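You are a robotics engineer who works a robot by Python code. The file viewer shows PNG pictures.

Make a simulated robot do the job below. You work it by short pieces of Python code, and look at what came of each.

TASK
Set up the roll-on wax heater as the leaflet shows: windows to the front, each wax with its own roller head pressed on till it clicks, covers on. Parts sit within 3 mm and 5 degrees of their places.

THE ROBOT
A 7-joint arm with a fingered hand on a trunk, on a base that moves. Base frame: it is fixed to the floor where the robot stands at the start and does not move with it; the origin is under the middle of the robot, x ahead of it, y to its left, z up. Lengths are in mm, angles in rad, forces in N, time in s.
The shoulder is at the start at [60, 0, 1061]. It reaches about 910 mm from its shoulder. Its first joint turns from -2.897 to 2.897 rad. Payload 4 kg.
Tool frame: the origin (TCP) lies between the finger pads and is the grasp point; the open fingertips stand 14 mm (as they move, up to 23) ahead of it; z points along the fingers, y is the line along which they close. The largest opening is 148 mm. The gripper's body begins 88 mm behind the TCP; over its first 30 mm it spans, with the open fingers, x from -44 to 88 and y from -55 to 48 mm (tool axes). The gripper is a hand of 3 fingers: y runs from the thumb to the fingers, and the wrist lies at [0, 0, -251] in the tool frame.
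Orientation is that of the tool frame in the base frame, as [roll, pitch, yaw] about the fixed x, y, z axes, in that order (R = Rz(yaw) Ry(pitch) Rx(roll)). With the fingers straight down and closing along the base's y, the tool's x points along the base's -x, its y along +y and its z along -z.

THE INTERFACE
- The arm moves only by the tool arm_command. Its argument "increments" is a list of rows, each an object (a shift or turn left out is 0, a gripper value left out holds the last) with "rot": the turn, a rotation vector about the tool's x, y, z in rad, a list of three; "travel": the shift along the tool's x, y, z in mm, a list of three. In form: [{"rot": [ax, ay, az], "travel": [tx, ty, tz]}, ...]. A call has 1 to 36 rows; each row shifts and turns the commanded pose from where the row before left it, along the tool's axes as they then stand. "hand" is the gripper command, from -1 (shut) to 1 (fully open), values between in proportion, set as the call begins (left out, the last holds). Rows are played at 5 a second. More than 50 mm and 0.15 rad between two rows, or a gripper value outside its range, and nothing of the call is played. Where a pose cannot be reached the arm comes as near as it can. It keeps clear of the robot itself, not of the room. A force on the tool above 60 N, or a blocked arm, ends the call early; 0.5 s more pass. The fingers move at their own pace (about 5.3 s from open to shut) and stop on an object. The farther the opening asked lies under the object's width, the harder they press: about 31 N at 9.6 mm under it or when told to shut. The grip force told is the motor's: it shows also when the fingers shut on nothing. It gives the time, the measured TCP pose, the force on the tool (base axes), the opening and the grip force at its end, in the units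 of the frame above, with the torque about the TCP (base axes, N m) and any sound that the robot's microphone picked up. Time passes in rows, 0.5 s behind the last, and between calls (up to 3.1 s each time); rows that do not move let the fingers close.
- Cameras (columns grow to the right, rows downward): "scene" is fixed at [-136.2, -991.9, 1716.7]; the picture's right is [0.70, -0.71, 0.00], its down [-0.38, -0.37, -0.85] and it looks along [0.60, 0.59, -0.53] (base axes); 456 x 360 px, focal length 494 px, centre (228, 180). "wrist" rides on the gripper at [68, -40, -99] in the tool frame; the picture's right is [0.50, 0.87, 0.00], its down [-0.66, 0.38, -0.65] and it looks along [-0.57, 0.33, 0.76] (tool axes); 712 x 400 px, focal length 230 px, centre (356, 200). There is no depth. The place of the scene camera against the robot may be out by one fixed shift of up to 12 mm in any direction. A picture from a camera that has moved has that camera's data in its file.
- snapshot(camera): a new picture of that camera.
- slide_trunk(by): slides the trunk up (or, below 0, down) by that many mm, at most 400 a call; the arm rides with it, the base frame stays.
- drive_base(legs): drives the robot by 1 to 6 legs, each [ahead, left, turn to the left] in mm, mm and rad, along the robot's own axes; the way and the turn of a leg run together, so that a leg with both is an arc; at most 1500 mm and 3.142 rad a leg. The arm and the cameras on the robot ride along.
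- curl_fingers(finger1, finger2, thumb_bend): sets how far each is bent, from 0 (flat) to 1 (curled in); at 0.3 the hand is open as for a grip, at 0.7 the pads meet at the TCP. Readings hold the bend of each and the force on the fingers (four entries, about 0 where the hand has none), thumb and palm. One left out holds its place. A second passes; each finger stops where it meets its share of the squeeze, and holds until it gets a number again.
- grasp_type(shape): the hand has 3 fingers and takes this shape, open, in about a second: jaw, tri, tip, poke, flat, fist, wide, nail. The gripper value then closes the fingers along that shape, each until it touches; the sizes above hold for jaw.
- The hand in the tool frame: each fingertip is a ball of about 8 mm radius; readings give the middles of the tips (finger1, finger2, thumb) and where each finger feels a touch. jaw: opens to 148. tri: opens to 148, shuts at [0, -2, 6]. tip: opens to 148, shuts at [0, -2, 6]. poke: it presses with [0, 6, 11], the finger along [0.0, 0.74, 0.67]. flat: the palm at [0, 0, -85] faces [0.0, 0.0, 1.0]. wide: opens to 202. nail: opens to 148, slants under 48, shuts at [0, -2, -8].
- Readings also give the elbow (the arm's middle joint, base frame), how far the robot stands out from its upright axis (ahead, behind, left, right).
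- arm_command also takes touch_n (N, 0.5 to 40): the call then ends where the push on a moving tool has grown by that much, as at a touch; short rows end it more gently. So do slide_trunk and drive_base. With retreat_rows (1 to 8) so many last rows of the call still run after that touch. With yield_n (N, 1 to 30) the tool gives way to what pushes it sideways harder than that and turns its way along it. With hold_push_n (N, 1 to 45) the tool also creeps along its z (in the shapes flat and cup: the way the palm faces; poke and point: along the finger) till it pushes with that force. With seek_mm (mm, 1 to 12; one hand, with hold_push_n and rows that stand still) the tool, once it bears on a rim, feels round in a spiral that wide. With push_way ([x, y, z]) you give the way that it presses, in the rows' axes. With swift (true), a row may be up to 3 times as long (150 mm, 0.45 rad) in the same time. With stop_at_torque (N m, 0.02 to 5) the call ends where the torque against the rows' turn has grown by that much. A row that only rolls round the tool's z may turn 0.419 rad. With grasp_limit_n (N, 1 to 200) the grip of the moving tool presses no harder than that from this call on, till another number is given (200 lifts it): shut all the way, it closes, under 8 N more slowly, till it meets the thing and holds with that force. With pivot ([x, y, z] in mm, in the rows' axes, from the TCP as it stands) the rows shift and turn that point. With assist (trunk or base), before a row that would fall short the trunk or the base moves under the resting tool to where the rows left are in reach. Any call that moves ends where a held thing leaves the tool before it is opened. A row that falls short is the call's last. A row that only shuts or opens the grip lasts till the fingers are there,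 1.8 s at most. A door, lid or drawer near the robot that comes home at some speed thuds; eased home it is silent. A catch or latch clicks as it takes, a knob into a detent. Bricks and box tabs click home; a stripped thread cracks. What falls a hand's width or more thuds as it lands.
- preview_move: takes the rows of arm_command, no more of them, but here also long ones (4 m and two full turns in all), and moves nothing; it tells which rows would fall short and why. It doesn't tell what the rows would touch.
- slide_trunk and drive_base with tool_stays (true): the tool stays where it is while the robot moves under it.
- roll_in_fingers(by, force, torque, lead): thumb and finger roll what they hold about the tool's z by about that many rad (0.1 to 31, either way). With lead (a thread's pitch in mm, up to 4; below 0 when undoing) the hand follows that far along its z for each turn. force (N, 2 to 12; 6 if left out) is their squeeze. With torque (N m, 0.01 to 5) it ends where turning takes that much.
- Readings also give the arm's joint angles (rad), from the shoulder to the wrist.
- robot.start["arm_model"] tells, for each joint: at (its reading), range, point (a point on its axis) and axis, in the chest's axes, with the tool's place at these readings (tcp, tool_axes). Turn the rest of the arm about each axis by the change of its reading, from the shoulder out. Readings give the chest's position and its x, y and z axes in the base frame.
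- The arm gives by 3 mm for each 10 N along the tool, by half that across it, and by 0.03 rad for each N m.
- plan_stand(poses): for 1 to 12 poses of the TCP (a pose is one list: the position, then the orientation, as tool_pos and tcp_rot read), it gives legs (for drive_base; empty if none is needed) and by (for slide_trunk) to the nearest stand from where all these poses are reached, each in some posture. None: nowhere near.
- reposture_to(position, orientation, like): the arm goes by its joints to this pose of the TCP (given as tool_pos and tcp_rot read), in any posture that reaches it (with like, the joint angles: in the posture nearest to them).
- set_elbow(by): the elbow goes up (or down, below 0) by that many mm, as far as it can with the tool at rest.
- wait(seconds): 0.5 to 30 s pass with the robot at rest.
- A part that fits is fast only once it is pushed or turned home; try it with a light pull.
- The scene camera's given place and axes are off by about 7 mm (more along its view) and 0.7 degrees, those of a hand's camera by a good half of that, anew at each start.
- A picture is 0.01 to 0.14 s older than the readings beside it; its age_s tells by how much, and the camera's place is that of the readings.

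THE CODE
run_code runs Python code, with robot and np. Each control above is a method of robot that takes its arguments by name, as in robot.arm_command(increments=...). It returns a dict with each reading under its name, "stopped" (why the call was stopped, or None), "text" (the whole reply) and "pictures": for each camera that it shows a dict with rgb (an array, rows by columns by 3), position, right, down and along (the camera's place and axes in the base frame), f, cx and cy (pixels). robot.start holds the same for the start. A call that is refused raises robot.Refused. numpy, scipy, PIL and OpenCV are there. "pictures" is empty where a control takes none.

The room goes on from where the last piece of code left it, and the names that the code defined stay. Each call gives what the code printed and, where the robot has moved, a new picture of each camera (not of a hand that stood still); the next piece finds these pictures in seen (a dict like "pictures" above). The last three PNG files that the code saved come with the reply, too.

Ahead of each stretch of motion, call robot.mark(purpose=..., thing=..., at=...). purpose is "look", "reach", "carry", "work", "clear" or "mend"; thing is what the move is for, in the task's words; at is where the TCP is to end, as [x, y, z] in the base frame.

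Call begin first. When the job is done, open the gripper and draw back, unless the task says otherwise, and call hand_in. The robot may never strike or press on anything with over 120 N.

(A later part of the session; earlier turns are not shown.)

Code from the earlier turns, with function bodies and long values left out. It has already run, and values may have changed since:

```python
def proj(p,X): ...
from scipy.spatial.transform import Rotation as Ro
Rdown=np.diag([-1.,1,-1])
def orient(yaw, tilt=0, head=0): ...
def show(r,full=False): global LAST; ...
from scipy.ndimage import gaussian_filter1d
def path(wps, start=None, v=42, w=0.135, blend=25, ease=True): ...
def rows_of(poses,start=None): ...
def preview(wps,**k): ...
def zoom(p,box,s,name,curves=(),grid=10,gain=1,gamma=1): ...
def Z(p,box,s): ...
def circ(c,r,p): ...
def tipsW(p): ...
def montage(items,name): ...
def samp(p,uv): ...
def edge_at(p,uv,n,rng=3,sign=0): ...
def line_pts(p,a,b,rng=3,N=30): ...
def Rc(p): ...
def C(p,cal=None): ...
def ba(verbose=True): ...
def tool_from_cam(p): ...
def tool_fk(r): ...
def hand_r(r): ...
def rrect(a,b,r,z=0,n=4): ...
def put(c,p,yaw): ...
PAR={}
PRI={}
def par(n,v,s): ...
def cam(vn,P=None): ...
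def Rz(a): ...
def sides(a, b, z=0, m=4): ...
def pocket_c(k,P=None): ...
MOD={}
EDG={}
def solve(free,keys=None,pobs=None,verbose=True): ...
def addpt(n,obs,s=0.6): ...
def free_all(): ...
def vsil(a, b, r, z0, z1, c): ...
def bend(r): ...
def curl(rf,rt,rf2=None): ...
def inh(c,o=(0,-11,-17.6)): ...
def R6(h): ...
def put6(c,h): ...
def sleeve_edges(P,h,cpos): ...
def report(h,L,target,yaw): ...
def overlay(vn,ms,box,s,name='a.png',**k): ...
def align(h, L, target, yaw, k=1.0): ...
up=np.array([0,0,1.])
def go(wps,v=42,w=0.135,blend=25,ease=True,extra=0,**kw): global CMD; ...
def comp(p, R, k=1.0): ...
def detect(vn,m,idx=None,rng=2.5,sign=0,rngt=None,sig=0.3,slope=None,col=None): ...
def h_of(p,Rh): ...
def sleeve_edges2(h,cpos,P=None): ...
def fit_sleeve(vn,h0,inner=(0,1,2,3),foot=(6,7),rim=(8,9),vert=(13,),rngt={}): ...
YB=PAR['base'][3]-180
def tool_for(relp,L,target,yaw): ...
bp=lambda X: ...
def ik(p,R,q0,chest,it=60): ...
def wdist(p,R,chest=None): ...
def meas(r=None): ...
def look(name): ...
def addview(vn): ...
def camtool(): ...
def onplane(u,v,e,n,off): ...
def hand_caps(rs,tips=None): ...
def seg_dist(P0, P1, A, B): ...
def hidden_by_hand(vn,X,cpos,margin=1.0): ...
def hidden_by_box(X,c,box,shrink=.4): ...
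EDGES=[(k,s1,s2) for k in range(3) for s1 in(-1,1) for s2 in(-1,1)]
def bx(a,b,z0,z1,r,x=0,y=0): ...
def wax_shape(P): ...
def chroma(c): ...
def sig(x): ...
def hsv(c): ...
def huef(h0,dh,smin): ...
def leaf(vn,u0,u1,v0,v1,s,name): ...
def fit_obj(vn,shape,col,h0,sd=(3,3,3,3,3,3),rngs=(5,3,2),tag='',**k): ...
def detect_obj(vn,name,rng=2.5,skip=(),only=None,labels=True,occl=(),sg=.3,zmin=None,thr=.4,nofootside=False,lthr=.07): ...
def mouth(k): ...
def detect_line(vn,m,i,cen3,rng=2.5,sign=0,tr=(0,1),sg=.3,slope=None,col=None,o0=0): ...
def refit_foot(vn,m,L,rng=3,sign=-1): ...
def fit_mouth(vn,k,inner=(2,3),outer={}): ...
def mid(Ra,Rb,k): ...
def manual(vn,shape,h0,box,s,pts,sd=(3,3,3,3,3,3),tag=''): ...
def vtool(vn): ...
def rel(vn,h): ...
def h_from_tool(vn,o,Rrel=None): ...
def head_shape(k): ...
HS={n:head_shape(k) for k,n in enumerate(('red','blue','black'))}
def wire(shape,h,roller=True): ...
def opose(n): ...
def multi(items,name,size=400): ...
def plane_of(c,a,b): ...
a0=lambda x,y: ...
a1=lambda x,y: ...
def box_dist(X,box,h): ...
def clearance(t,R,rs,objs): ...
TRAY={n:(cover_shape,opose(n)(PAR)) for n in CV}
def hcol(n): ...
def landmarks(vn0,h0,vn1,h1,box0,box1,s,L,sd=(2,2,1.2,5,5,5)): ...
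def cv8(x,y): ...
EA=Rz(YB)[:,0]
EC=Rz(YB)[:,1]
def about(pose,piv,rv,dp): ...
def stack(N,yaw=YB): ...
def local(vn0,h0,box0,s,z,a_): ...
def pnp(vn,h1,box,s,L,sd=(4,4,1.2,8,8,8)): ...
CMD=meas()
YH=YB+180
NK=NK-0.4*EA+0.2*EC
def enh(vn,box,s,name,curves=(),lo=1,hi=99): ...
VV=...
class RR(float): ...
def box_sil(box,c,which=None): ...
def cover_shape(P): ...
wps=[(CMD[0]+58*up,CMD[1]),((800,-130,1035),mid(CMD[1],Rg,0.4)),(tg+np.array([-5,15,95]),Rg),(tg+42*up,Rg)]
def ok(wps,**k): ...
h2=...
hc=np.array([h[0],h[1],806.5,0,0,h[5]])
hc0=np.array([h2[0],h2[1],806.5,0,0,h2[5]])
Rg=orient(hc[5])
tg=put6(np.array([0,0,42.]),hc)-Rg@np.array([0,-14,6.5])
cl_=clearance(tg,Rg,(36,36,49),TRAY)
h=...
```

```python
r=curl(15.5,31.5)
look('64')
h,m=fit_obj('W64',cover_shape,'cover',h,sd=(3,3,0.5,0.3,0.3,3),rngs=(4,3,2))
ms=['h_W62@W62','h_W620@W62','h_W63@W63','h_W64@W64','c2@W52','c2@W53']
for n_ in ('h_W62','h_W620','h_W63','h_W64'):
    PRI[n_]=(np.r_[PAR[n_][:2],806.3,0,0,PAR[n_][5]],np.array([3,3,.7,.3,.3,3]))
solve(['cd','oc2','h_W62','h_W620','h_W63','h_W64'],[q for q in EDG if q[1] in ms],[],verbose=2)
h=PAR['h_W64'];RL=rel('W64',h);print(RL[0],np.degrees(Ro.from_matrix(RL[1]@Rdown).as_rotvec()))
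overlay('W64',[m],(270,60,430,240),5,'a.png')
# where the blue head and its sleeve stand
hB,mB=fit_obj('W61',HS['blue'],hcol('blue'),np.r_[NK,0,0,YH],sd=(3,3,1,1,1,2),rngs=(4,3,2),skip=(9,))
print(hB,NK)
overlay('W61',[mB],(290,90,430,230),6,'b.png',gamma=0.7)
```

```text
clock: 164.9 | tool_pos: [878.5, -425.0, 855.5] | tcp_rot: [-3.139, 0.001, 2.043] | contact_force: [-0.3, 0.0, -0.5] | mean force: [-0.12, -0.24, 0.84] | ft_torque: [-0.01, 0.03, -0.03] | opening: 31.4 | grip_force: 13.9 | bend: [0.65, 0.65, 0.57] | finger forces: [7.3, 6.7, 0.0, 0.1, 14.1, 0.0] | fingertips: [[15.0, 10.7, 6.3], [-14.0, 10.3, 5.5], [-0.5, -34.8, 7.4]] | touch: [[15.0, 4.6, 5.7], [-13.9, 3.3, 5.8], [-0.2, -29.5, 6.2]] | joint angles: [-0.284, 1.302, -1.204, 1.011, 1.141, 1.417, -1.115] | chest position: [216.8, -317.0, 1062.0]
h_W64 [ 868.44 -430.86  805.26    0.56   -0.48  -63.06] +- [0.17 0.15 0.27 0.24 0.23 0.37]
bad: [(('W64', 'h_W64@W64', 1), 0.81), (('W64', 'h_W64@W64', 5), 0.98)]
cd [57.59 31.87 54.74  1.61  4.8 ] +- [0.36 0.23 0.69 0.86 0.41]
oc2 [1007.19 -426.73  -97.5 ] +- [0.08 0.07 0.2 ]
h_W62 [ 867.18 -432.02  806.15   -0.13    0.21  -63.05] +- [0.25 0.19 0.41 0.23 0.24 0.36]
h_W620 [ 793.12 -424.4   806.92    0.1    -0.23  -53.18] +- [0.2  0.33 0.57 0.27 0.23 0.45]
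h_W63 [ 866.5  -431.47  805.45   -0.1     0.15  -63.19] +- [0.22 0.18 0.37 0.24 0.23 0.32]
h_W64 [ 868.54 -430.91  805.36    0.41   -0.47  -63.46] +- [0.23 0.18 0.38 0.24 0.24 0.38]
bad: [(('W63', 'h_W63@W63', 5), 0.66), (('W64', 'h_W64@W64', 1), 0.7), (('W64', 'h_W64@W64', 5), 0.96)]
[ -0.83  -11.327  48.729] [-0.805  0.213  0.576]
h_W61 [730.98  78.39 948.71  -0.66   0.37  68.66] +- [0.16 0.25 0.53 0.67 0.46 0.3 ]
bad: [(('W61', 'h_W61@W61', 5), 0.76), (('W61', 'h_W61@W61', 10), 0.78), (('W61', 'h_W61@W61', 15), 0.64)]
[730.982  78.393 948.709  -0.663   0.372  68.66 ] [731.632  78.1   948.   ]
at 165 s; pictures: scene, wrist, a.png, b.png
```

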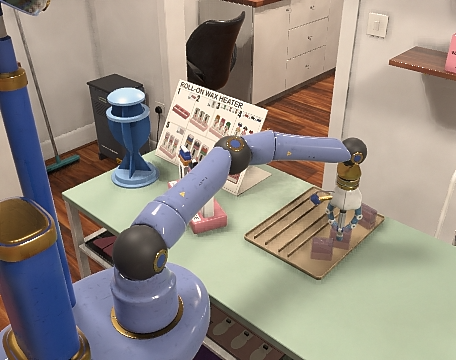

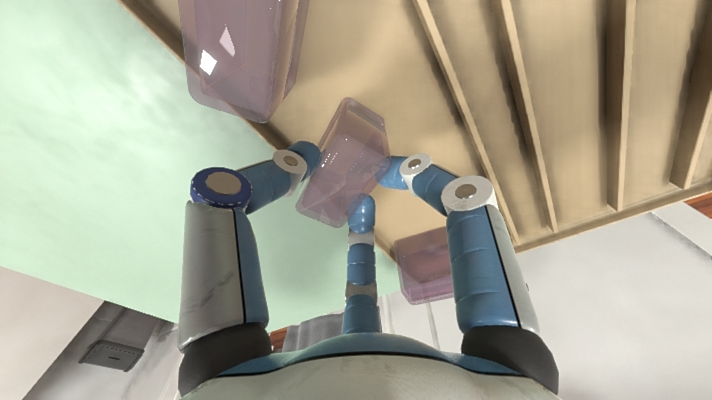

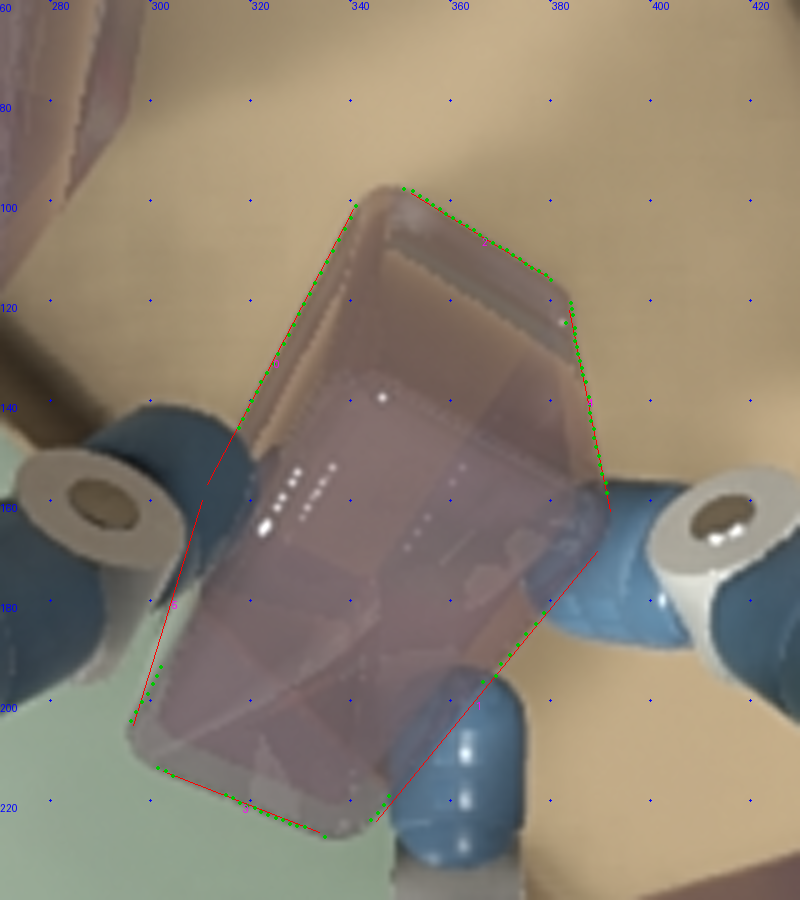

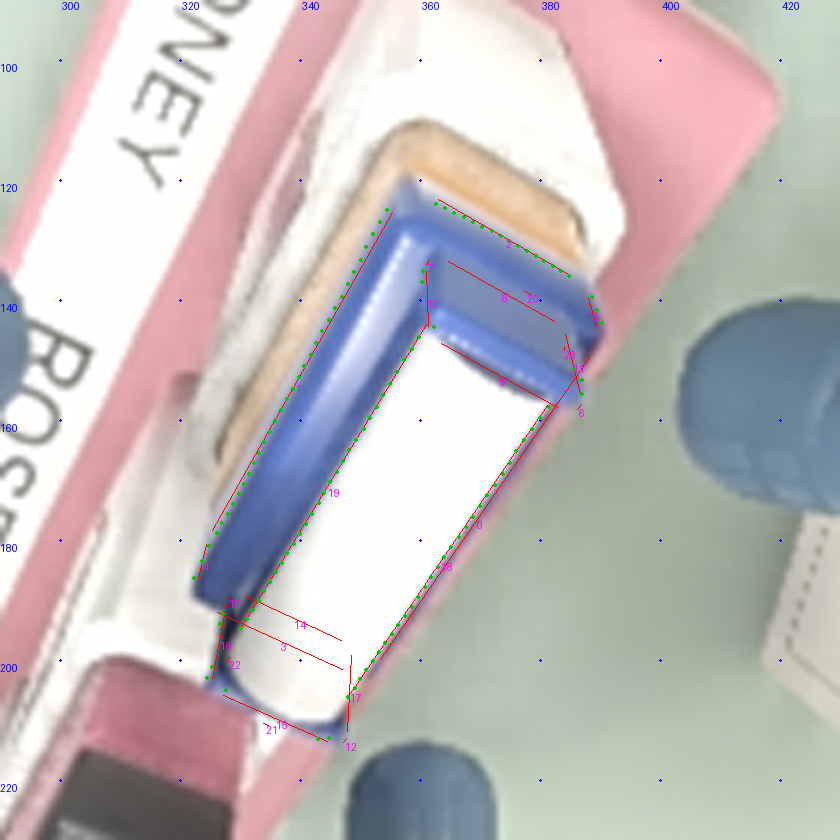

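```python
TG=np.array([731.2,78.3,928.])
pT,RT=tool_for(RL,0,TG,YB);print(pT,wdist(pT+58*up,RT),np.degrees(Ro.from_matrix(RT@CMD[1].T).as_rotvec()))
wps=[(CMD[0]+85*up,CMD[1]),((820,-200,1050),mid(CMD[1],RT,0.5)),(pT+np.array([15,-35,85]),RT),(pT+58*up,RT)]
if ok(wps):
    robot.mark(purpose='carry',thing='cover',at=[float(x) for x in pT])
    r=go(wps,extra=2)
    look('65')
    h0=h_from_tool('W65',*RL);report(h0,0,TG,YB)
    zoom(cam('W65'),(270,50,430,240),5,'a.png',wire(cover_shape,h0)+stack(TG+20*up,YB))
    zoom(cam('W65'),(270,50,430,240),5,'b.png')
    zoom(cam('S65'),(160,115,230,195),10,'c.png')
```

```text
[742.787  74.976 976.561] 651.0274612289949 [  0.002   1.068 -48.021]
17 rows: every row is in reach
fingertips at the last pose, as now bent (base frame): [[758.0, 85.0, 1030.0], [748.0, 58.0, 1030.0], [712.0, 87.0, 1029.0]]
clock: 168.7 | tool_pos: [742.8, 75.0, 1037.0] | tcp_rot: [-3.118, 0.002, 1.202] | contact_force: [-0.4, 0.5, -0.2] | mean force: [0.26, 0.15, -0.77] | ft_torque: [0.05, 0.0, 0.01] | opening: 31.4 | grip_force: 14.6 | bend: [0.65, 0.65, 0.57] | finger forces: [7.3, 6.6, 0.0, 0.1, 14.0, 0.1] | fingertips: [[14.7, 10.0, 5.6], [-14.4, 8.3, 6.2], [-0.5, -34.8, 7.4]] | touch: [[15.3, 4.5, 6.0], [-13.5, 3.9, 5.5], [0.3, -29.1, 6.2]] | joint angles: [-0.995, 1.152, -1.401, 0.588, 1.21, 1.845, 0.764] | joints allow a turn about the tool's z of: [2.269, -3.84] | chest position: [216.9, -317.1, 1060.8]
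  rows 19 at [ 742.459   74.178 1037.036] err [-0.328 -0.799  2.474] [ 0.23  0.48 -0.3 ]
foot [730.483  77.758 988.587] off target (along, across, up) [ 0.766 -0.47  60.587] tilt [0.232 0.48 ] yaw off -0.2956263226086264
at 169 s; pictures: scene, wrist, a.png, b.png, c.png
```

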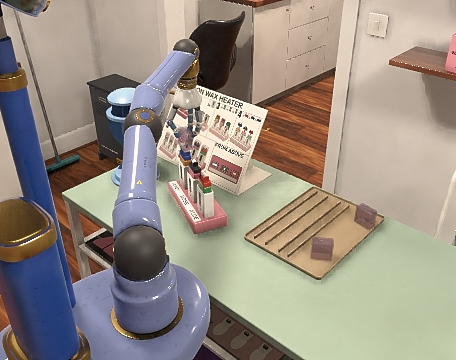

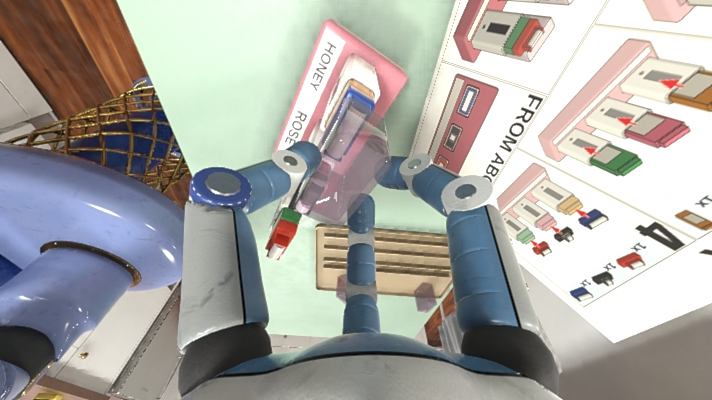

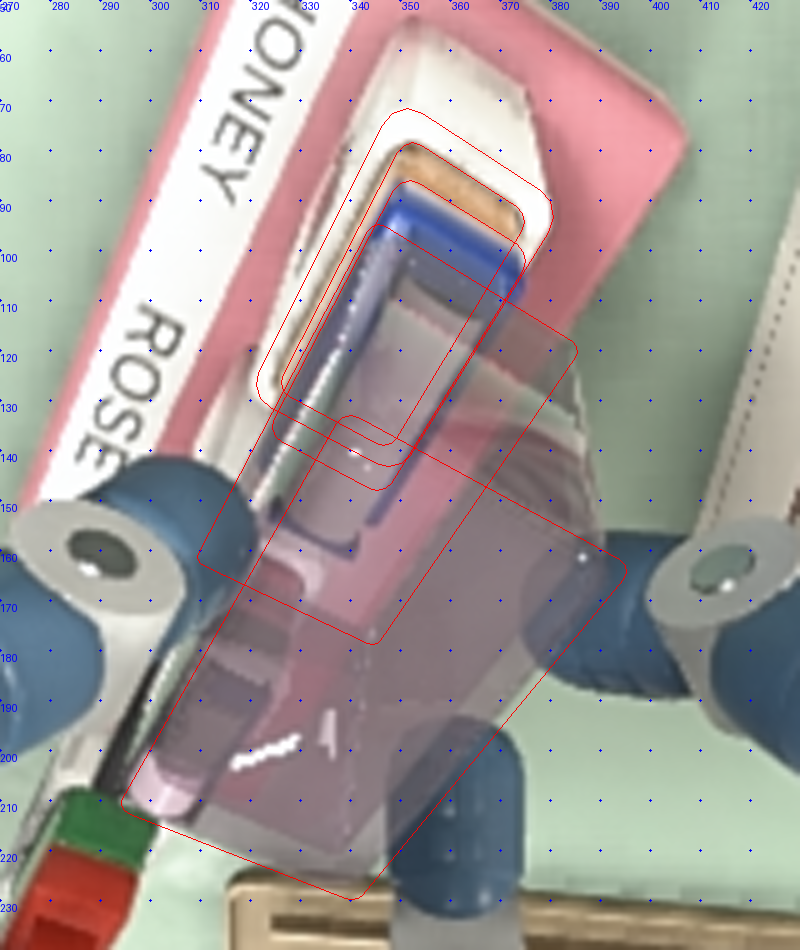

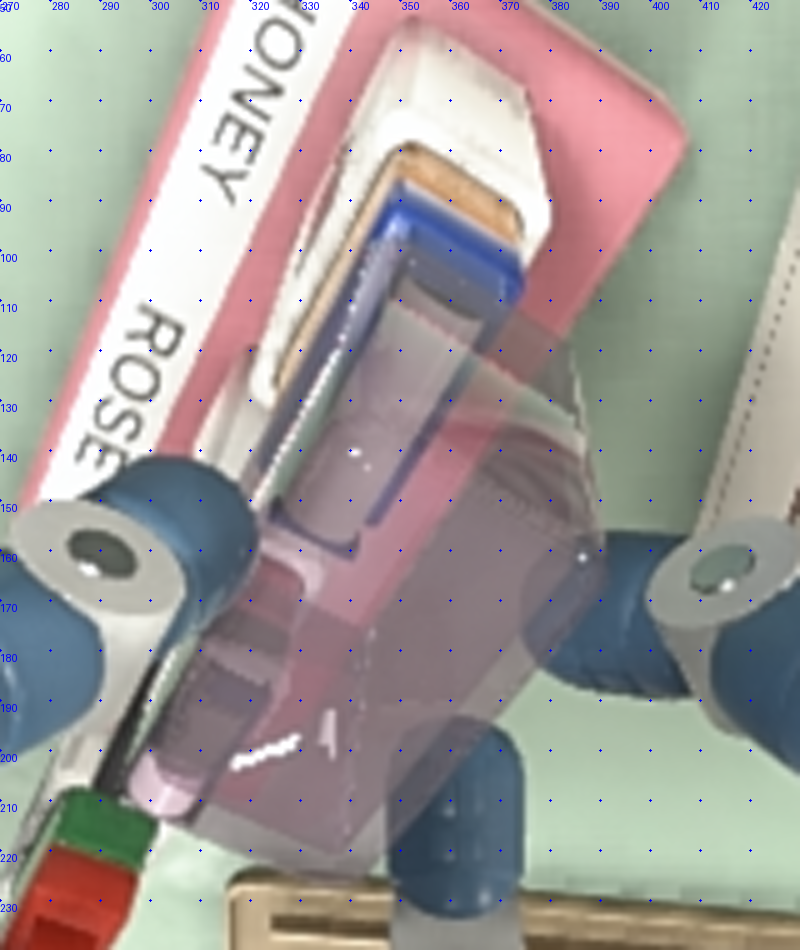

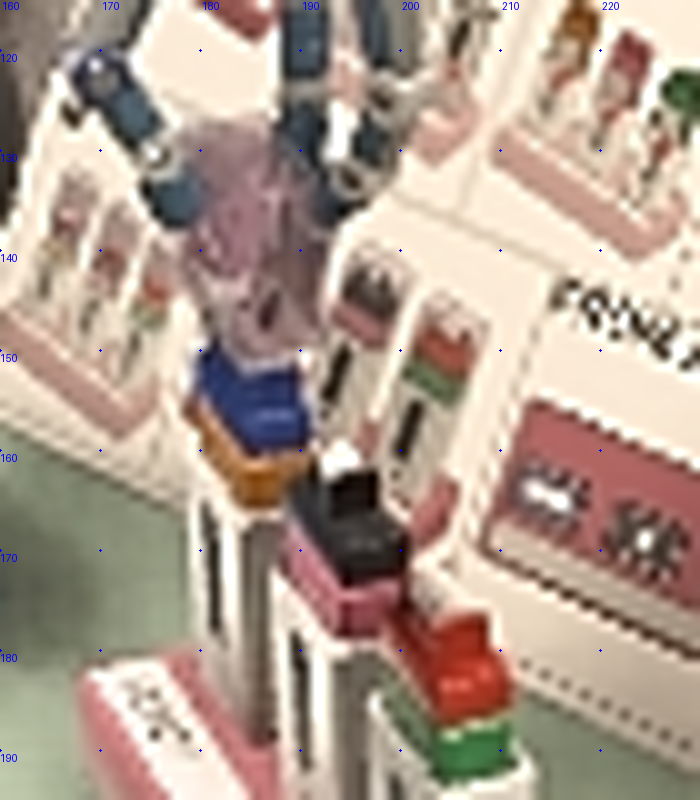

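```python
def cover_edges(vn,n,rng,skip=()):
    # the tinted cover darkens green against red and blue, whatever is behind it
    c=cam(vn);h=PAR[n];cl=R6(h).T@(c['position']-h[:3]);m=n+'@'+vn
    for k in [k for k in EDG if k[1]==m]:EDG.pop(k)
    segs=box_sil(cover_shape(PAR)[0][0],cl);keys=list(segs)
    MOD[m]=lambda P:put6(np.array([box_sil(cover_shape(P)[0][0],cl,[k])[k][:2] for k in keys]),P[n])
    for i,k in enumerate(keys):
        if i in skip: continue
        A,B,n3=segs[k];a,b=proj(c,put6(np.array([A,B]),h));L=np.linalg.norm(b-a)
        X=put6(A+np.linspace(0,1,int(L/1.5))[:,None]*(B-A),h);uv=proj(c,X)[~hidden_by_hand(vn,X,c['position'])]
        if len(uv)<3: continue
        d=(b-a)/L;nn=np.array([-d[1],d[0]])
        if nn@(proj(c,put6((A+B)/2+n3,h))-proj(c,put6((A+B)/2,h)))<0:nn=-nn
        t=np.arange(-rng,rng+.01,.125);Pq=uv[:,None]+t[None,:,None]*nn
        o,ii_=samp(c,Pq+.8*nn),samp(c,Pq-.8*nn);oo=samp(c,Pq+2*nn)
        e=oo-np.array([125,100,115.]);e/=np.linalg.norm(e,axis=-1,keepdims=True)+1e-6
        g=gaussian_filter1d(((o-ii_)*e).sum(-1),2.5,axis=1,mode='nearest');g=gaussian_filter1d(g,1,axis=0,mode='nearest');j=g.argmax(1);q=np.arange(len(j))
        good=(j>0)&(j<len(t)-1)&(g[q,j]>6)
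        if good.sum()>=3: EDG[(vn,m,i)]=(Pq[q,j][good],.3*np.sqrt(max(good.sum(),8)/2))
    return m
def fit_cover(vn,h0,sd=(2,2,.6,3,3,2),rngs=(3,2,1.5),skip=(),tag=''):
    n='h_'+vn+tag;par(n,h0,sd)
    for rg in rngs:
        m=cover_edges(vn,n,rg,skip);solve([n],[q for q in EDG if q[1]==m],[],verbose=rg==rngs[-1])
    return PAR[n],m
hr,mr=fit_cover('W64',PAR['h_W64'],tag='r');print('ref',hr-PAR['h_W64'])
h,m=fit_cover('W65',h0);report(h,0,TG,YB);print('roll,pitch',Rz(YB).T[:2,:2]@h[3:5])
overlay('W65',[m],(280,80,410,240),6,'a.png')
overlay('W64',[mr],(280,80,410,240),6,'b.png')
```

```text
h_W64r [ 868.5  -430.66  805.97    0.74   -0.89  -63.31] +- [0.16 0.17 0.28 0.42 0.37 0.32]
bad: []
ref [-0.048  0.257  0.613  0.325 -0.418  0.155]
h_W65 [ 730.52   77.89  989.17   -0.04   -0.45 -112.49] +- [0.15 0.19 0.29 0.49 0.26 0.31]
bad: [(('W65', 'h_W65@W65', 4), 0.61)]
foot [730.525  77.889 989.173] off target (along, across, up) [ 0.629 -0.479 61.173] tilt [-0.043 -0.451] yaw off -1.1222891638002324
roll,pitch [0.436 0.124]
at 169 s; pictures: a.png, b.png
```

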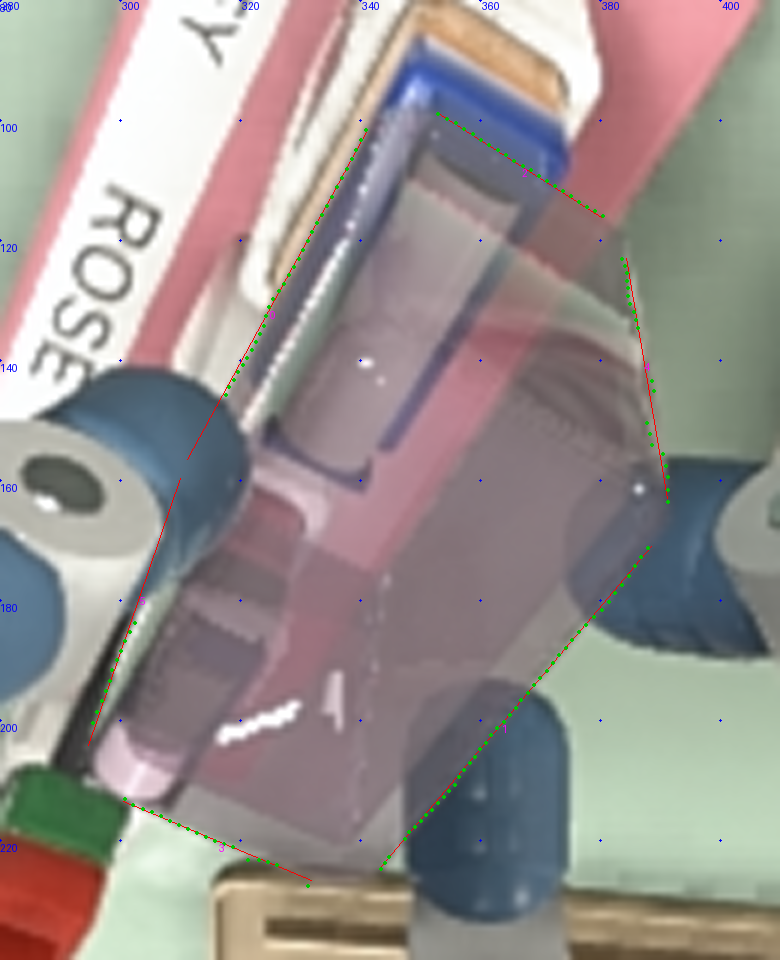

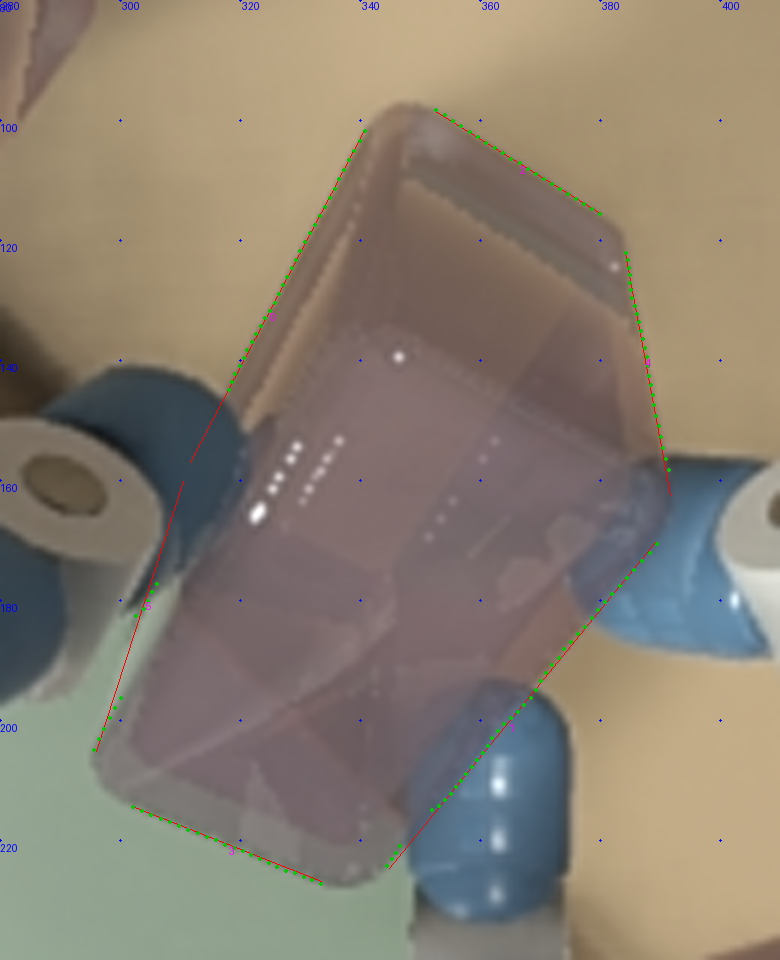

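```python
RL=rel('W65',h)
p,R=align(h,0,TG+38*up,YB)
r=go([(p+16*up,R),(p,R)],v=6,blend=4,ease=False,extra=2)
look('66')
h0=h_from_tool('W66',*RL);h,m=fit_cover('W66',h0);report(h0,0,TG,YB);report(h,0,TG,YB)
hB2,mB=fit_obj('W66',HS['blue'],hcol('blue'),hB,sd=(2,2,.2,.1,.1,.7),rngs=(3,2),only=(1,2))
print(hB2)
overlay('W66',[m,mB],(300,70,400,180),8,'a.png')
zoom(cam('W66'),(300,70,400,180),8,'b.png',stack(TG+20*up,YB))
```

```text
clock: 170.1 | tool_pos: [744.0, 75.2, 1012.8] | tcp_rot: [-3.119, 0.002, 1.222] | contact_force: [-0.8, 0.5, 0.2] | mean force: [0.16, -0.05, -0.33] | ft_torque: [-0.01, 0.03, -0.05] | opening: 31.4 | grip_force: 13.6 | bend: [0.65, 0.65, 0.57] | finger forces: [7.3, 6.6, 0.0, 0.0, 14.0, 0.0] | fingertips: [[14.7, 10.0, 5.6], [-14.4, 8.3, 6.2], [-0.5, -34.8, 7.4]] | touch: [[15.0, 3.7, 5.7], [-14.4, 4.5, 5.2], [-0.4, -28.9, 5.9]] | joint angles: [-1.04, 1.171, -1.395, 0.688, 1.194, 1.789, 0.702] | joints allow a turn about the tool's z of: [2.269, -3.84] | chest position: [216.9, -316.9, 1060.8]
  rows 6 at [ 743.856   75.414 1012.961] err [-0.019 -0.187  1.673] [ 0.19  0.02 -0.27]
h_W66 [ 730.18   79.6   965.52    0.6     1.49 -111.52] +- [0.16 0.18 0.28 0.52 0.28 0.35]
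bad: [(('W66', 'h_W66@W66', 4), 0.87)]
foot [731.857  78.89  965.097] off target (along, across, up) [-0.788  0.397 37.097] tilt [-0.028 -0.461] yaw off 0.026447851859600746
foot [730.176  79.598 965.518] off target (along, across, up) [-0.836 -1.426 37.518] tilt [0.597 1.494] yaw off -0.1458777666866098
h_W66 [730.98  78.39 948.71  -0.66   0.37  68.66] +- [2.  2.  0.2 0.1 0.1 0.7]
bad: []
[730.982  78.393 948.709  -0.663   0.372  68.66 ]
at 170 s; pictures: scene, wrist, a.png, b.png
```

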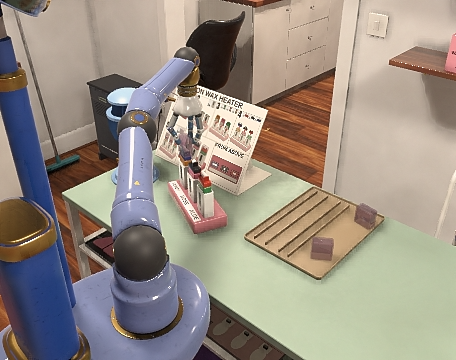

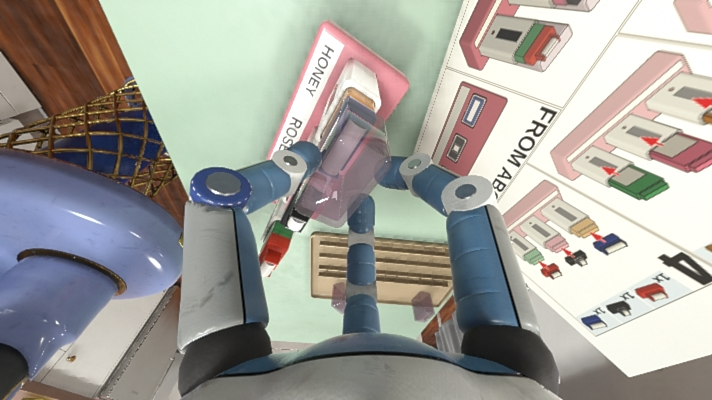

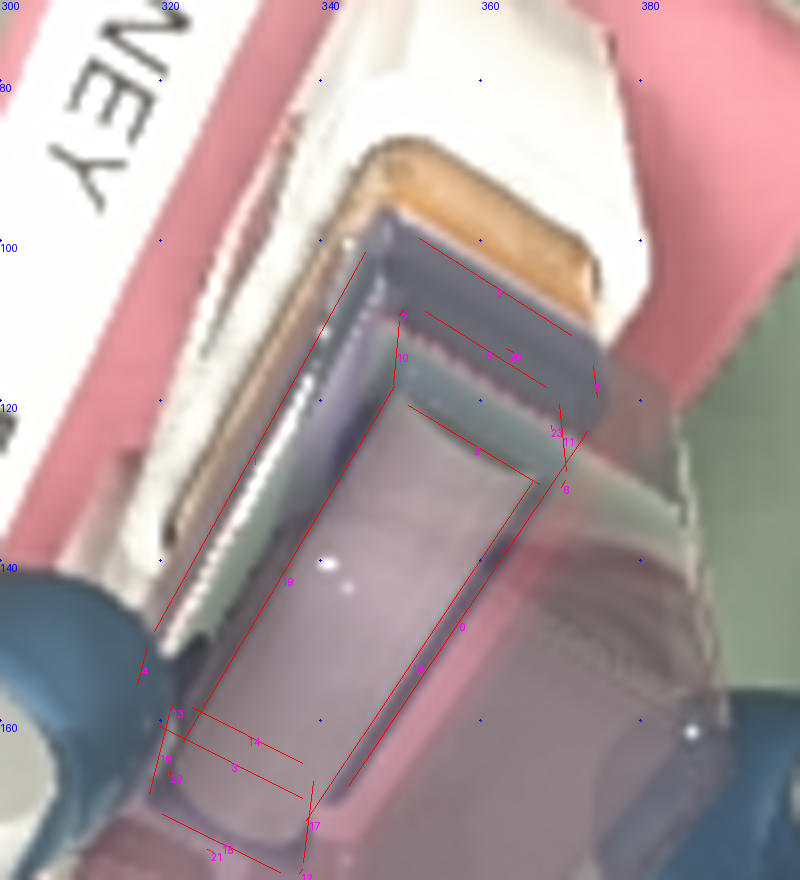

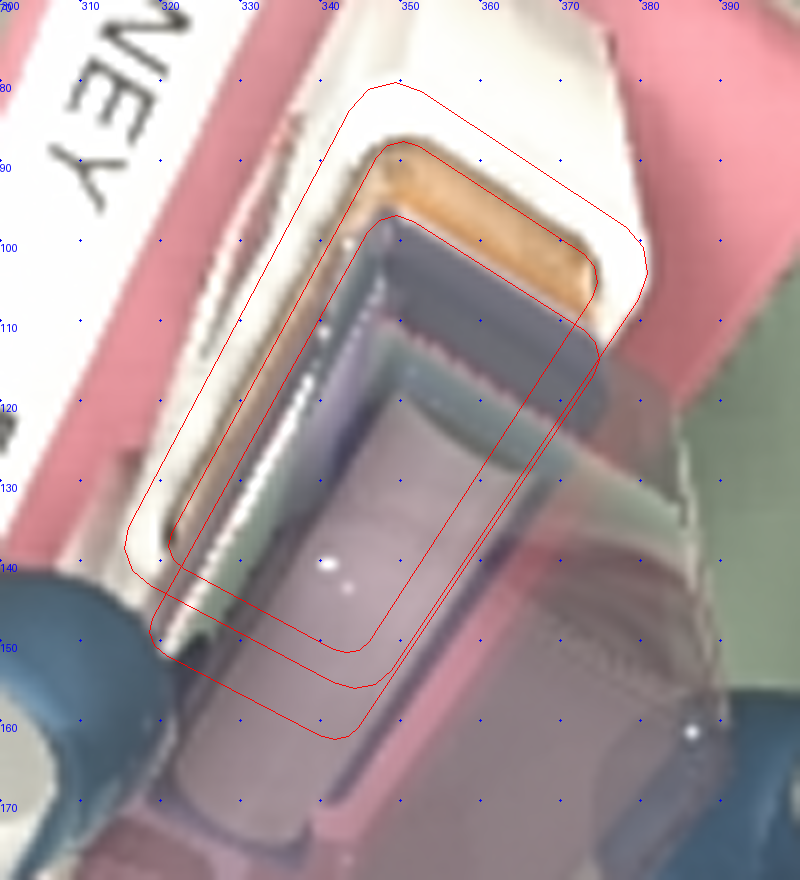

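```python
p=CMD[0]+0.2*EA-0.6*EC
r=go([(p-1.5*up,CMD[1]),(p-9*up,CMD[1])],v=2,blend=0,ease=False,extra=0)
f=np.array(r['contact_force'])
if f[2]<2.5:
    r=go([(p-21*up,CMD[1])],v=3,blend=0,ease=False,extra=0);f=np.array(r['contact_force'])
if f[2]<2.5:
    r=go([(p-35*up,CMD[1])],v=4,blend=0,ease=False,extra=2)
look('67')
h0=h_from_tool('W67',*RL);report(h0,0,TG,YB)
zoom(cam('W67'),(280,70,410,240),6,'a.png')
zoom(cam('S67'),(160,125,230,205),10,'c.png')
```

```text
clock: 171.5 | tool_pos: [743.4, 75.4, 1002.7] | tcp_rot: [-3.119, 0.002, 1.222] | contact_force: [0.5, -0.1, 0.4] | ft_torque: [0.03, -0.01, -0.03] | opening: 31.4 | grip_force: 14.3 | bend: [0.65, 0.65, 0.57] | finger forces: [7.4, 6.6, 0.1, 0.0, 14.0, 0.0] | fingertips: [[14.7, 10.0, 5.6], [-14.4, 8.3, 6.2], [-0.5, -34.8, 7.4]] | touch: [[15.4, 4.5, 5.7], [-13.6, 3.5, 7.0], [-0.7, -29.2, 6.4]] | joint angles: [-1.061, 1.178, -1.393, 0.731, 1.19, 1.766, 0.682] | joints allow a turn about the tool's z of: [2.269, -3.665] | chest position: [217.0, -316.9, 1060.8]
  rows 5 at [ 743.512   74.866 1003.481] err [ 0.269 -0.768  1.194] [ 0.17  0.06 -0.33]
clock: 172.7 | tool_pos: [744.0, 74.0, 991.3] | tcp_rot: [-3.117, 0.01, 1.227] | contact_force: [-0.4, -0.1, -0.6] | ft_torque: [-0.01, -0.04, 0.02] | opening: 31.4 | grip_force: 14.1 | bend: [0.65, 0.65, 0.57] | finger forces: [7.6, 6.4, 0.1, 0.0, 14.0, 0.0] | fingertips: [[14.7, 10.0, 5.6], [-14.4, 8.3, 6.2], [-0.5, -34.8, 7.4]] | touch: [[13.9, 4.1, 6.3], [-14.8, 4.7, 5.9], [0.9, -28.9, 6.2]] | joint angles: [-1.068, 1.192, -1.382, 0.75, 1.187, 1.749, 0.67] | joints allow a turn about the tool's z of: [2.269, -3.665] | chest position: [216.9, -317.0, 1060.8]
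  rows 4 at [743.381  74.43  991.251] err [ 0.138 -1.204  0.963] [-0.12  0.26 -0.02]
clock: 174.0 | tool_pos: [743.3, 73.9, 979.3] | tcp_rot: [-3.114, 0.009, 1.227] | contact_force: [1.6, 0.2, 3.7] | mean force: [0.52, 0.16, 3.8] | ft_torque: [0.04, 0.04, 0.02] | opening: 31.4 | grip_force: 14.5 | bend: [0.65, 0.65, 0.57] | finger forces: [7.6, 7.1, 0.0, 0.1, 14.4, 0.0] | fingertips: [[14.7, 10.0, 5.6], [-14.4, 8.3, 6.2], [0.0, -34.2, 5.7]] | touch: [[13.9, 3.8, 6.2], [-14.5, 4.4, 5.8], [0.0, -28.7, 5.5]] | joint angles: [-1.089, 1.201, -1.375, 0.798, 1.183, 1.717, 0.648] | joints allow a turn about the tool's z of: [2.269, -3.665] | chest position: [216.8, -317.0, 1060.8]
  rows 6 at [742.993  74.399 979.042] err [-0.25  -1.235  2.755] [-0.03  0.35 -0.02]
foot [730.711  77.64  931.234] off target (along, across, up) [ 0.793 -0.215  3.234] tilt [-0.245 -0.14 ] yaw off 0.27684582958073634
at 174 s; pictures: scene, wrist, a.png, c.png
```

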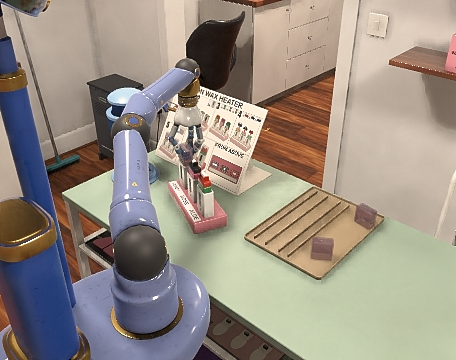

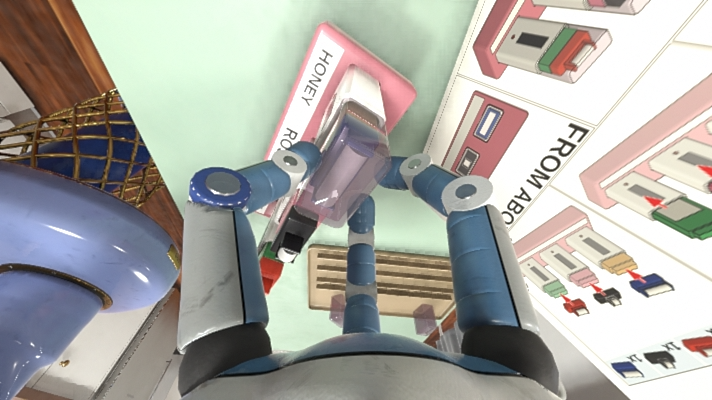

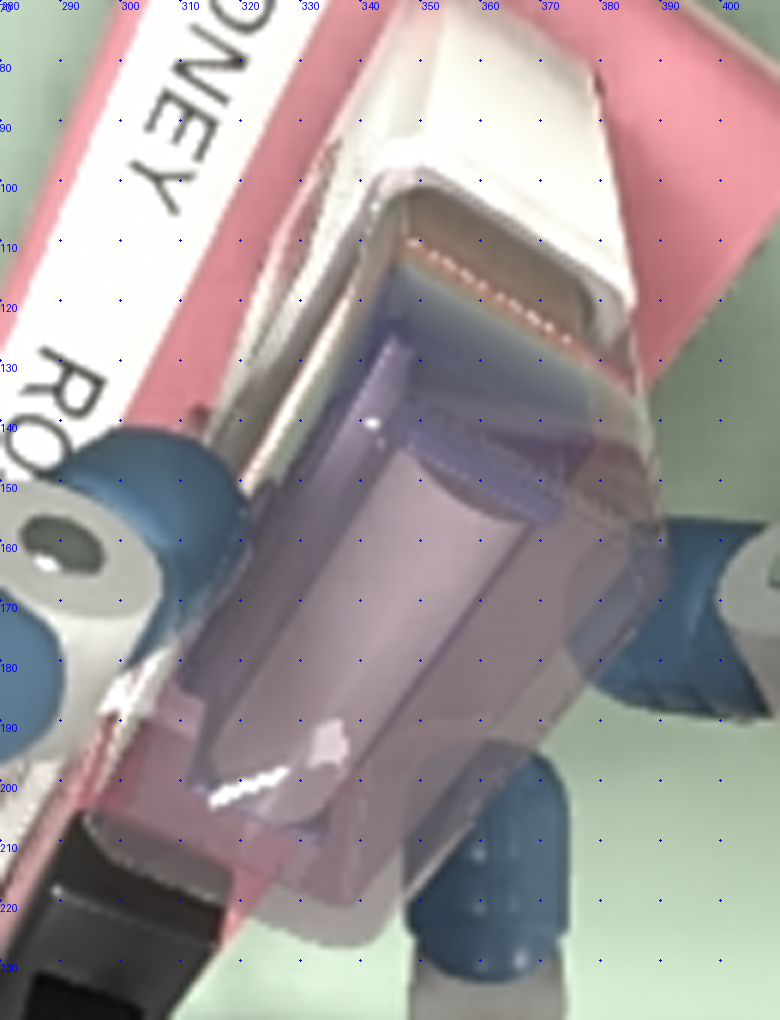

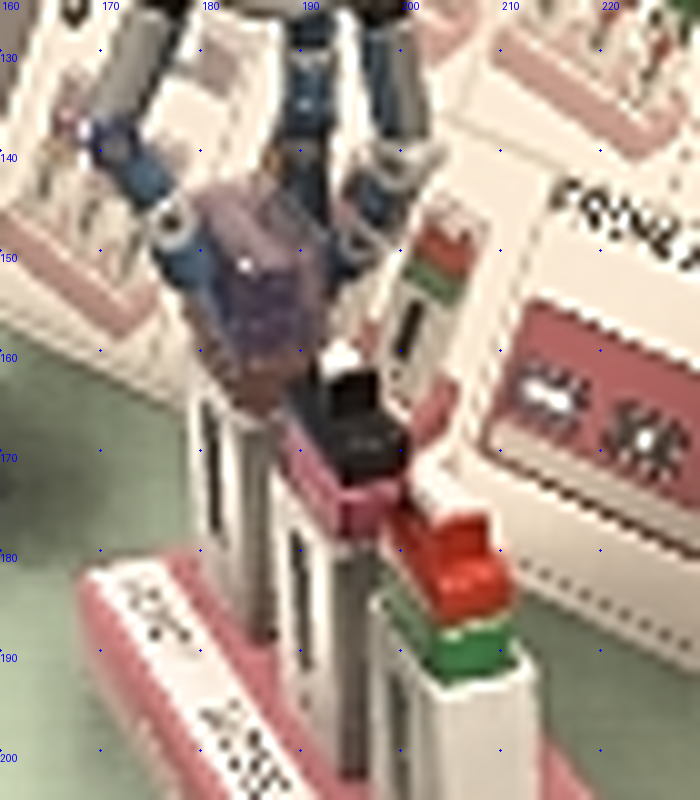

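```python
robot.mark(purpose='work',thing='cover',at=[float(x) for x in CMD[0]])
r=go([(CMD[0]-2.6*up,CMD[1])],v=1.3,blend=0,ease=False,extra=2)
look('68')
h0=h_from_tool('W68',*RL);report(h0,0,TG,YB)
zoom(cam('W68'),(280,70,410,240),6,'a.png')
zoom(cam('S68'),(160,125,230,205),10,'c.png')
zoom(cam('W68'),(470,0,640,95),6,'b.png',grid=0)
```

```text
clock: 174.9 | tool_pos: [743.4, 73.9, 978.8] | tcp_rot: [-3.117, 0.006, 1.228] | contact_force: [0.6, 0.3, 8.1] | mean force: [0.26, 0.66, 7.65] | ft_torque: [0.05, 0.12, 0.01] | opening: 31.0 | grip_force: 15.0 | bend: [0.65, 0.65, 0.56] | finger forces: [8.0, 7.3, 0.0, 0.0, 14.9, 0.0] | fingertips: [[13.9, 9.3, 5.1], [-13.8, 8.7, 5.0], [0.0, -34.2, 5.7]] | touch: [[13.6, 4.3, 5.9], [-14.5, 3.6, 5.7], [0.0, -28.9, 5.2]] | joint angles: [-1.087, 1.203, -1.374, 0.796, 1.183, 1.717, 0.648] | joints allow a turn about the tool's z of: [2.269, -3.665] | chest position: [216.6, -317.2, 1060.8]
  rows 4 at [743.08   74.4   978.551] err [-0.163 -1.233  4.864] [0.05 0.25 0.01]
foot [730.878  77.701 930.726] off target (along, across, up) [ 0.675 -0.081  2.726] tilt [-0.164 -0.238] yaw off 0.3110977668333845
at 175 s; pictures: scene, wrist, a.png, c.png, b.png
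```

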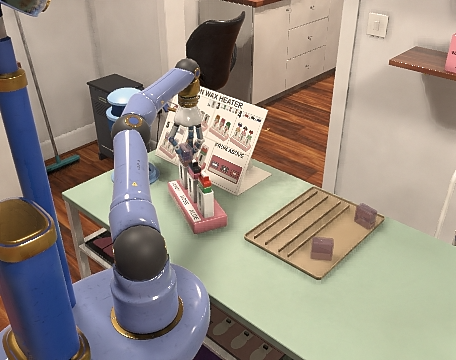

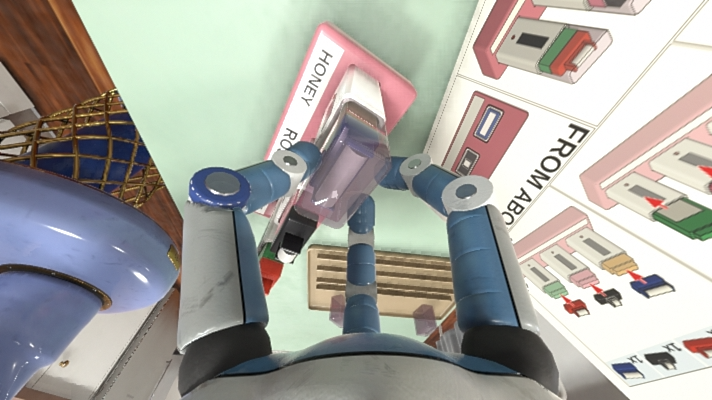

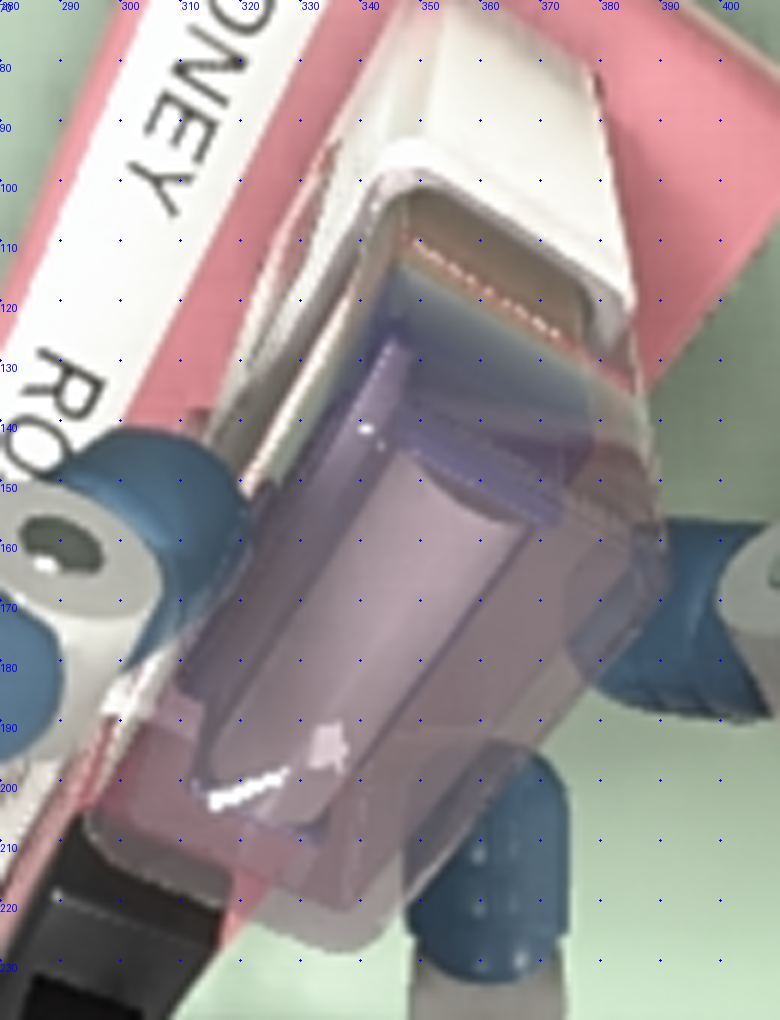

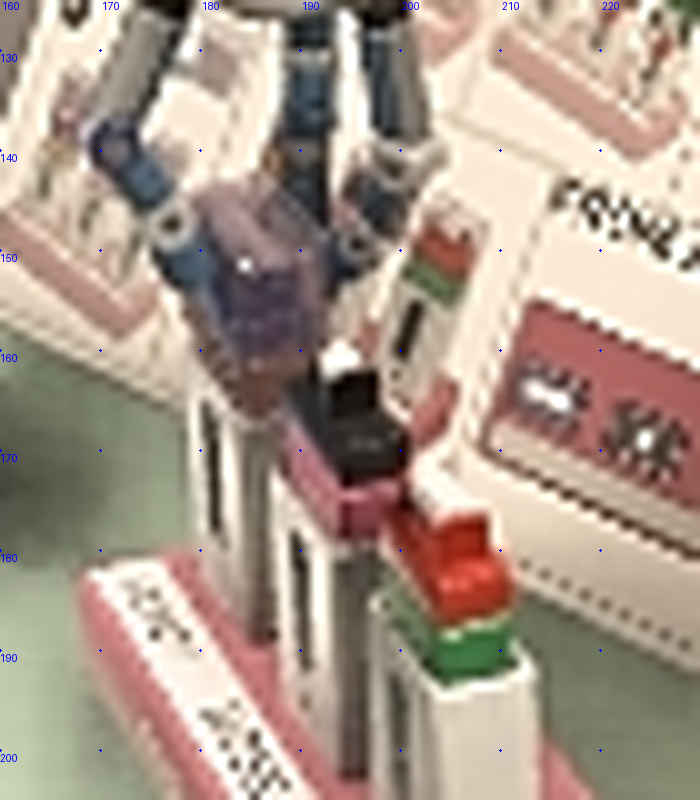

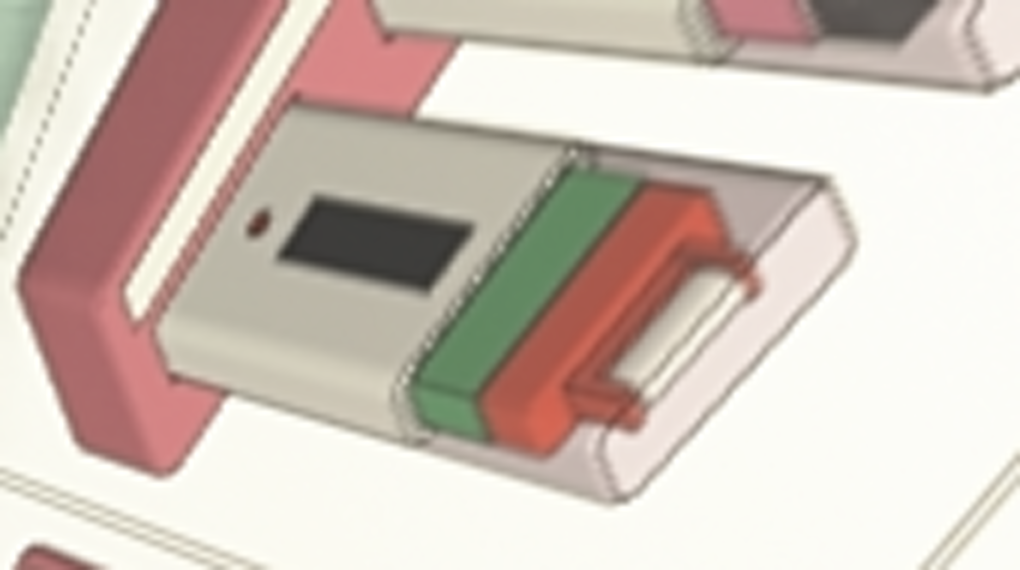

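```python
robot.mark(purpose='clear',thing='cover',at=[float(CMD[0][0]),float(CMD[0][1]),1025.])
r=go([(CMD[0]+3.2*up,CMD[1])],v=3.3,blend=0,ease=False)
r=curl(35,48)
look('69')
TRAY.pop('c1',None)
hc=np.r_[PAR['h_W620'][:2],806.5,0,0,PAR['h_W620'][5]]
Rg=orient(hc[5]);tg=put6(np.array([0,0,41.]),hc)-Rg@np.array([0,-12.5,6.5])
wps=[(CMD[0]+55*up,CMD[1]),((780,-130,1035),mid(CMD[1],Rg,0.4)),(tg+np.array([0,15,95]),Rg),(tg+42*up,Rg)]
if ok(wps) and max(r['finger forces'])<1:
    robot.mark(purpose='reach',thing='cover',at=[float(x) for x in tg])
    r=go(wps,extra=1)
    look('70')
    h,m=fit_cover('W70',hc,sd=(3,3,0.5,0.2,0.2,3),rngs=(5,3,2))
    print(h,hc)
    overlay('W70',[m],(270,50,430,220),5,'a.png')
    zoom(cam('S70'),(160,125,230,205),10,'c.png')
zoom(cam('W69'),(280,70,410,240),6,'b.png')
```

```text
clock: 175.4 | tool_pos: [743.4, 74.2, 979.4] | tcp_rot: [-3.115, 0.006, 1.228] | contact_force: [0.0, 0.2, 1.7] | ft_torque: [0.03, 0.03, -0.01] | opening: 31.0 | grip_force: 14.2 | bend: [0.65, 0.65, 0.56] | finger forces: [7.7, 7.0, 0.0, 0.1, 14.5, 0.0] | fingertips: [[13.9, 9.3, 5.1], [-13.8, 8.7, 5.0], [0.0, -34.2, 5.7]] | touch: [[14.5, 4.0, 6.9], [-13.1, 3.5, 6.1], [-0.2, -28.3, 5.5]] | joint angles: [-1.086, 1.201, -1.374, 0.792, 1.182, 1.719, 0.649] | joints allow a turn about the tool's z of: [2.269, -3.665] | chest position: [216.9, -317.0, 1060.6]
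  rows 1 at [743.115  74.638 979.148] err [-0.128 -0.996  2.261] [0.04 0.32 0.02]
clock: 176.5 | tool_pos: [742.7, 74.2, 978.5] | tcp_rot: [-3.118, 0.009, 1.227] | contact_force: [0.2, -0.3, 0.8] | mean force: [0.52, 0.05, 0.44] | ft_torque: [-0.05, -0.02, -0.01] | opening: 59.4 | grip_force: 0.0 | bend: [0.55, 0.55, 0.48] | finger forces: [0.0, 0.0, 0.0, 0.0, 0.1, 0.0] | fingertips: [[31.2, 18.1, 6.2], [-30.8, 17.9, 6.3], [-0.3, -48.5, 6.3]] | joint angles: [-1.087, 1.203, -1.374, 0.796, 1.18, 1.717, 0.649] | chest position: [216.9, -317.0, 1060.8]
16 rows: every row is in reach
fingertips at the last pose, as now bent (base frame): [[798.0, -382.0, 891.0], [835.0, -432.0, 890.0], [763.0, -447.0, 891.0]]
clock: 180.3 | tool_pos: [803.1, -418.8, 897.4] | tcp_rot: [-3.136, -0.003, 2.211] | contact_force: [-0.1, -0.1, -0.4] | ft_torque: [0.03, 0.02, -0.01] | opening: 59.3 | grip_force: 0.0 | bend: [0.55, 0.55, 0.48] | finger forces: [0.0, 0.1, 0.1, 0.1, 0.0, 0.0] | fingertips: [[31.2, 18.1, 6.2], [-30.8, 17.9, 6.3], [-0.3, -48.5, 6.3]] | joint angles: [-0.478, 1.094, -1.232, 1.442, 1.033, 1.339, -1.454] | joints allow a turn about the tool's z of: [4.538, -2.793] | chest position: [216.9, -317.1, 1061.2]
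  rows 17 at [ 802.497 -418.566  897.264] err [-0.631 -1.653  1.264] [-0.07  0.34 -0.12]
h_W70 [ 790.93 -424.9   807.11   -0.03    0.07  -52.89] +- [0.17 0.13 0.34 0.17 0.18 0.33]
bad: []
[ 790.931 -424.902  807.107   -0.03     0.071  -52.89 ] [ 793.122 -424.405  806.5      0.       0.     -53.176]
at 180 s; pictures: scene, wrist, a.png, c.png, b.png
```

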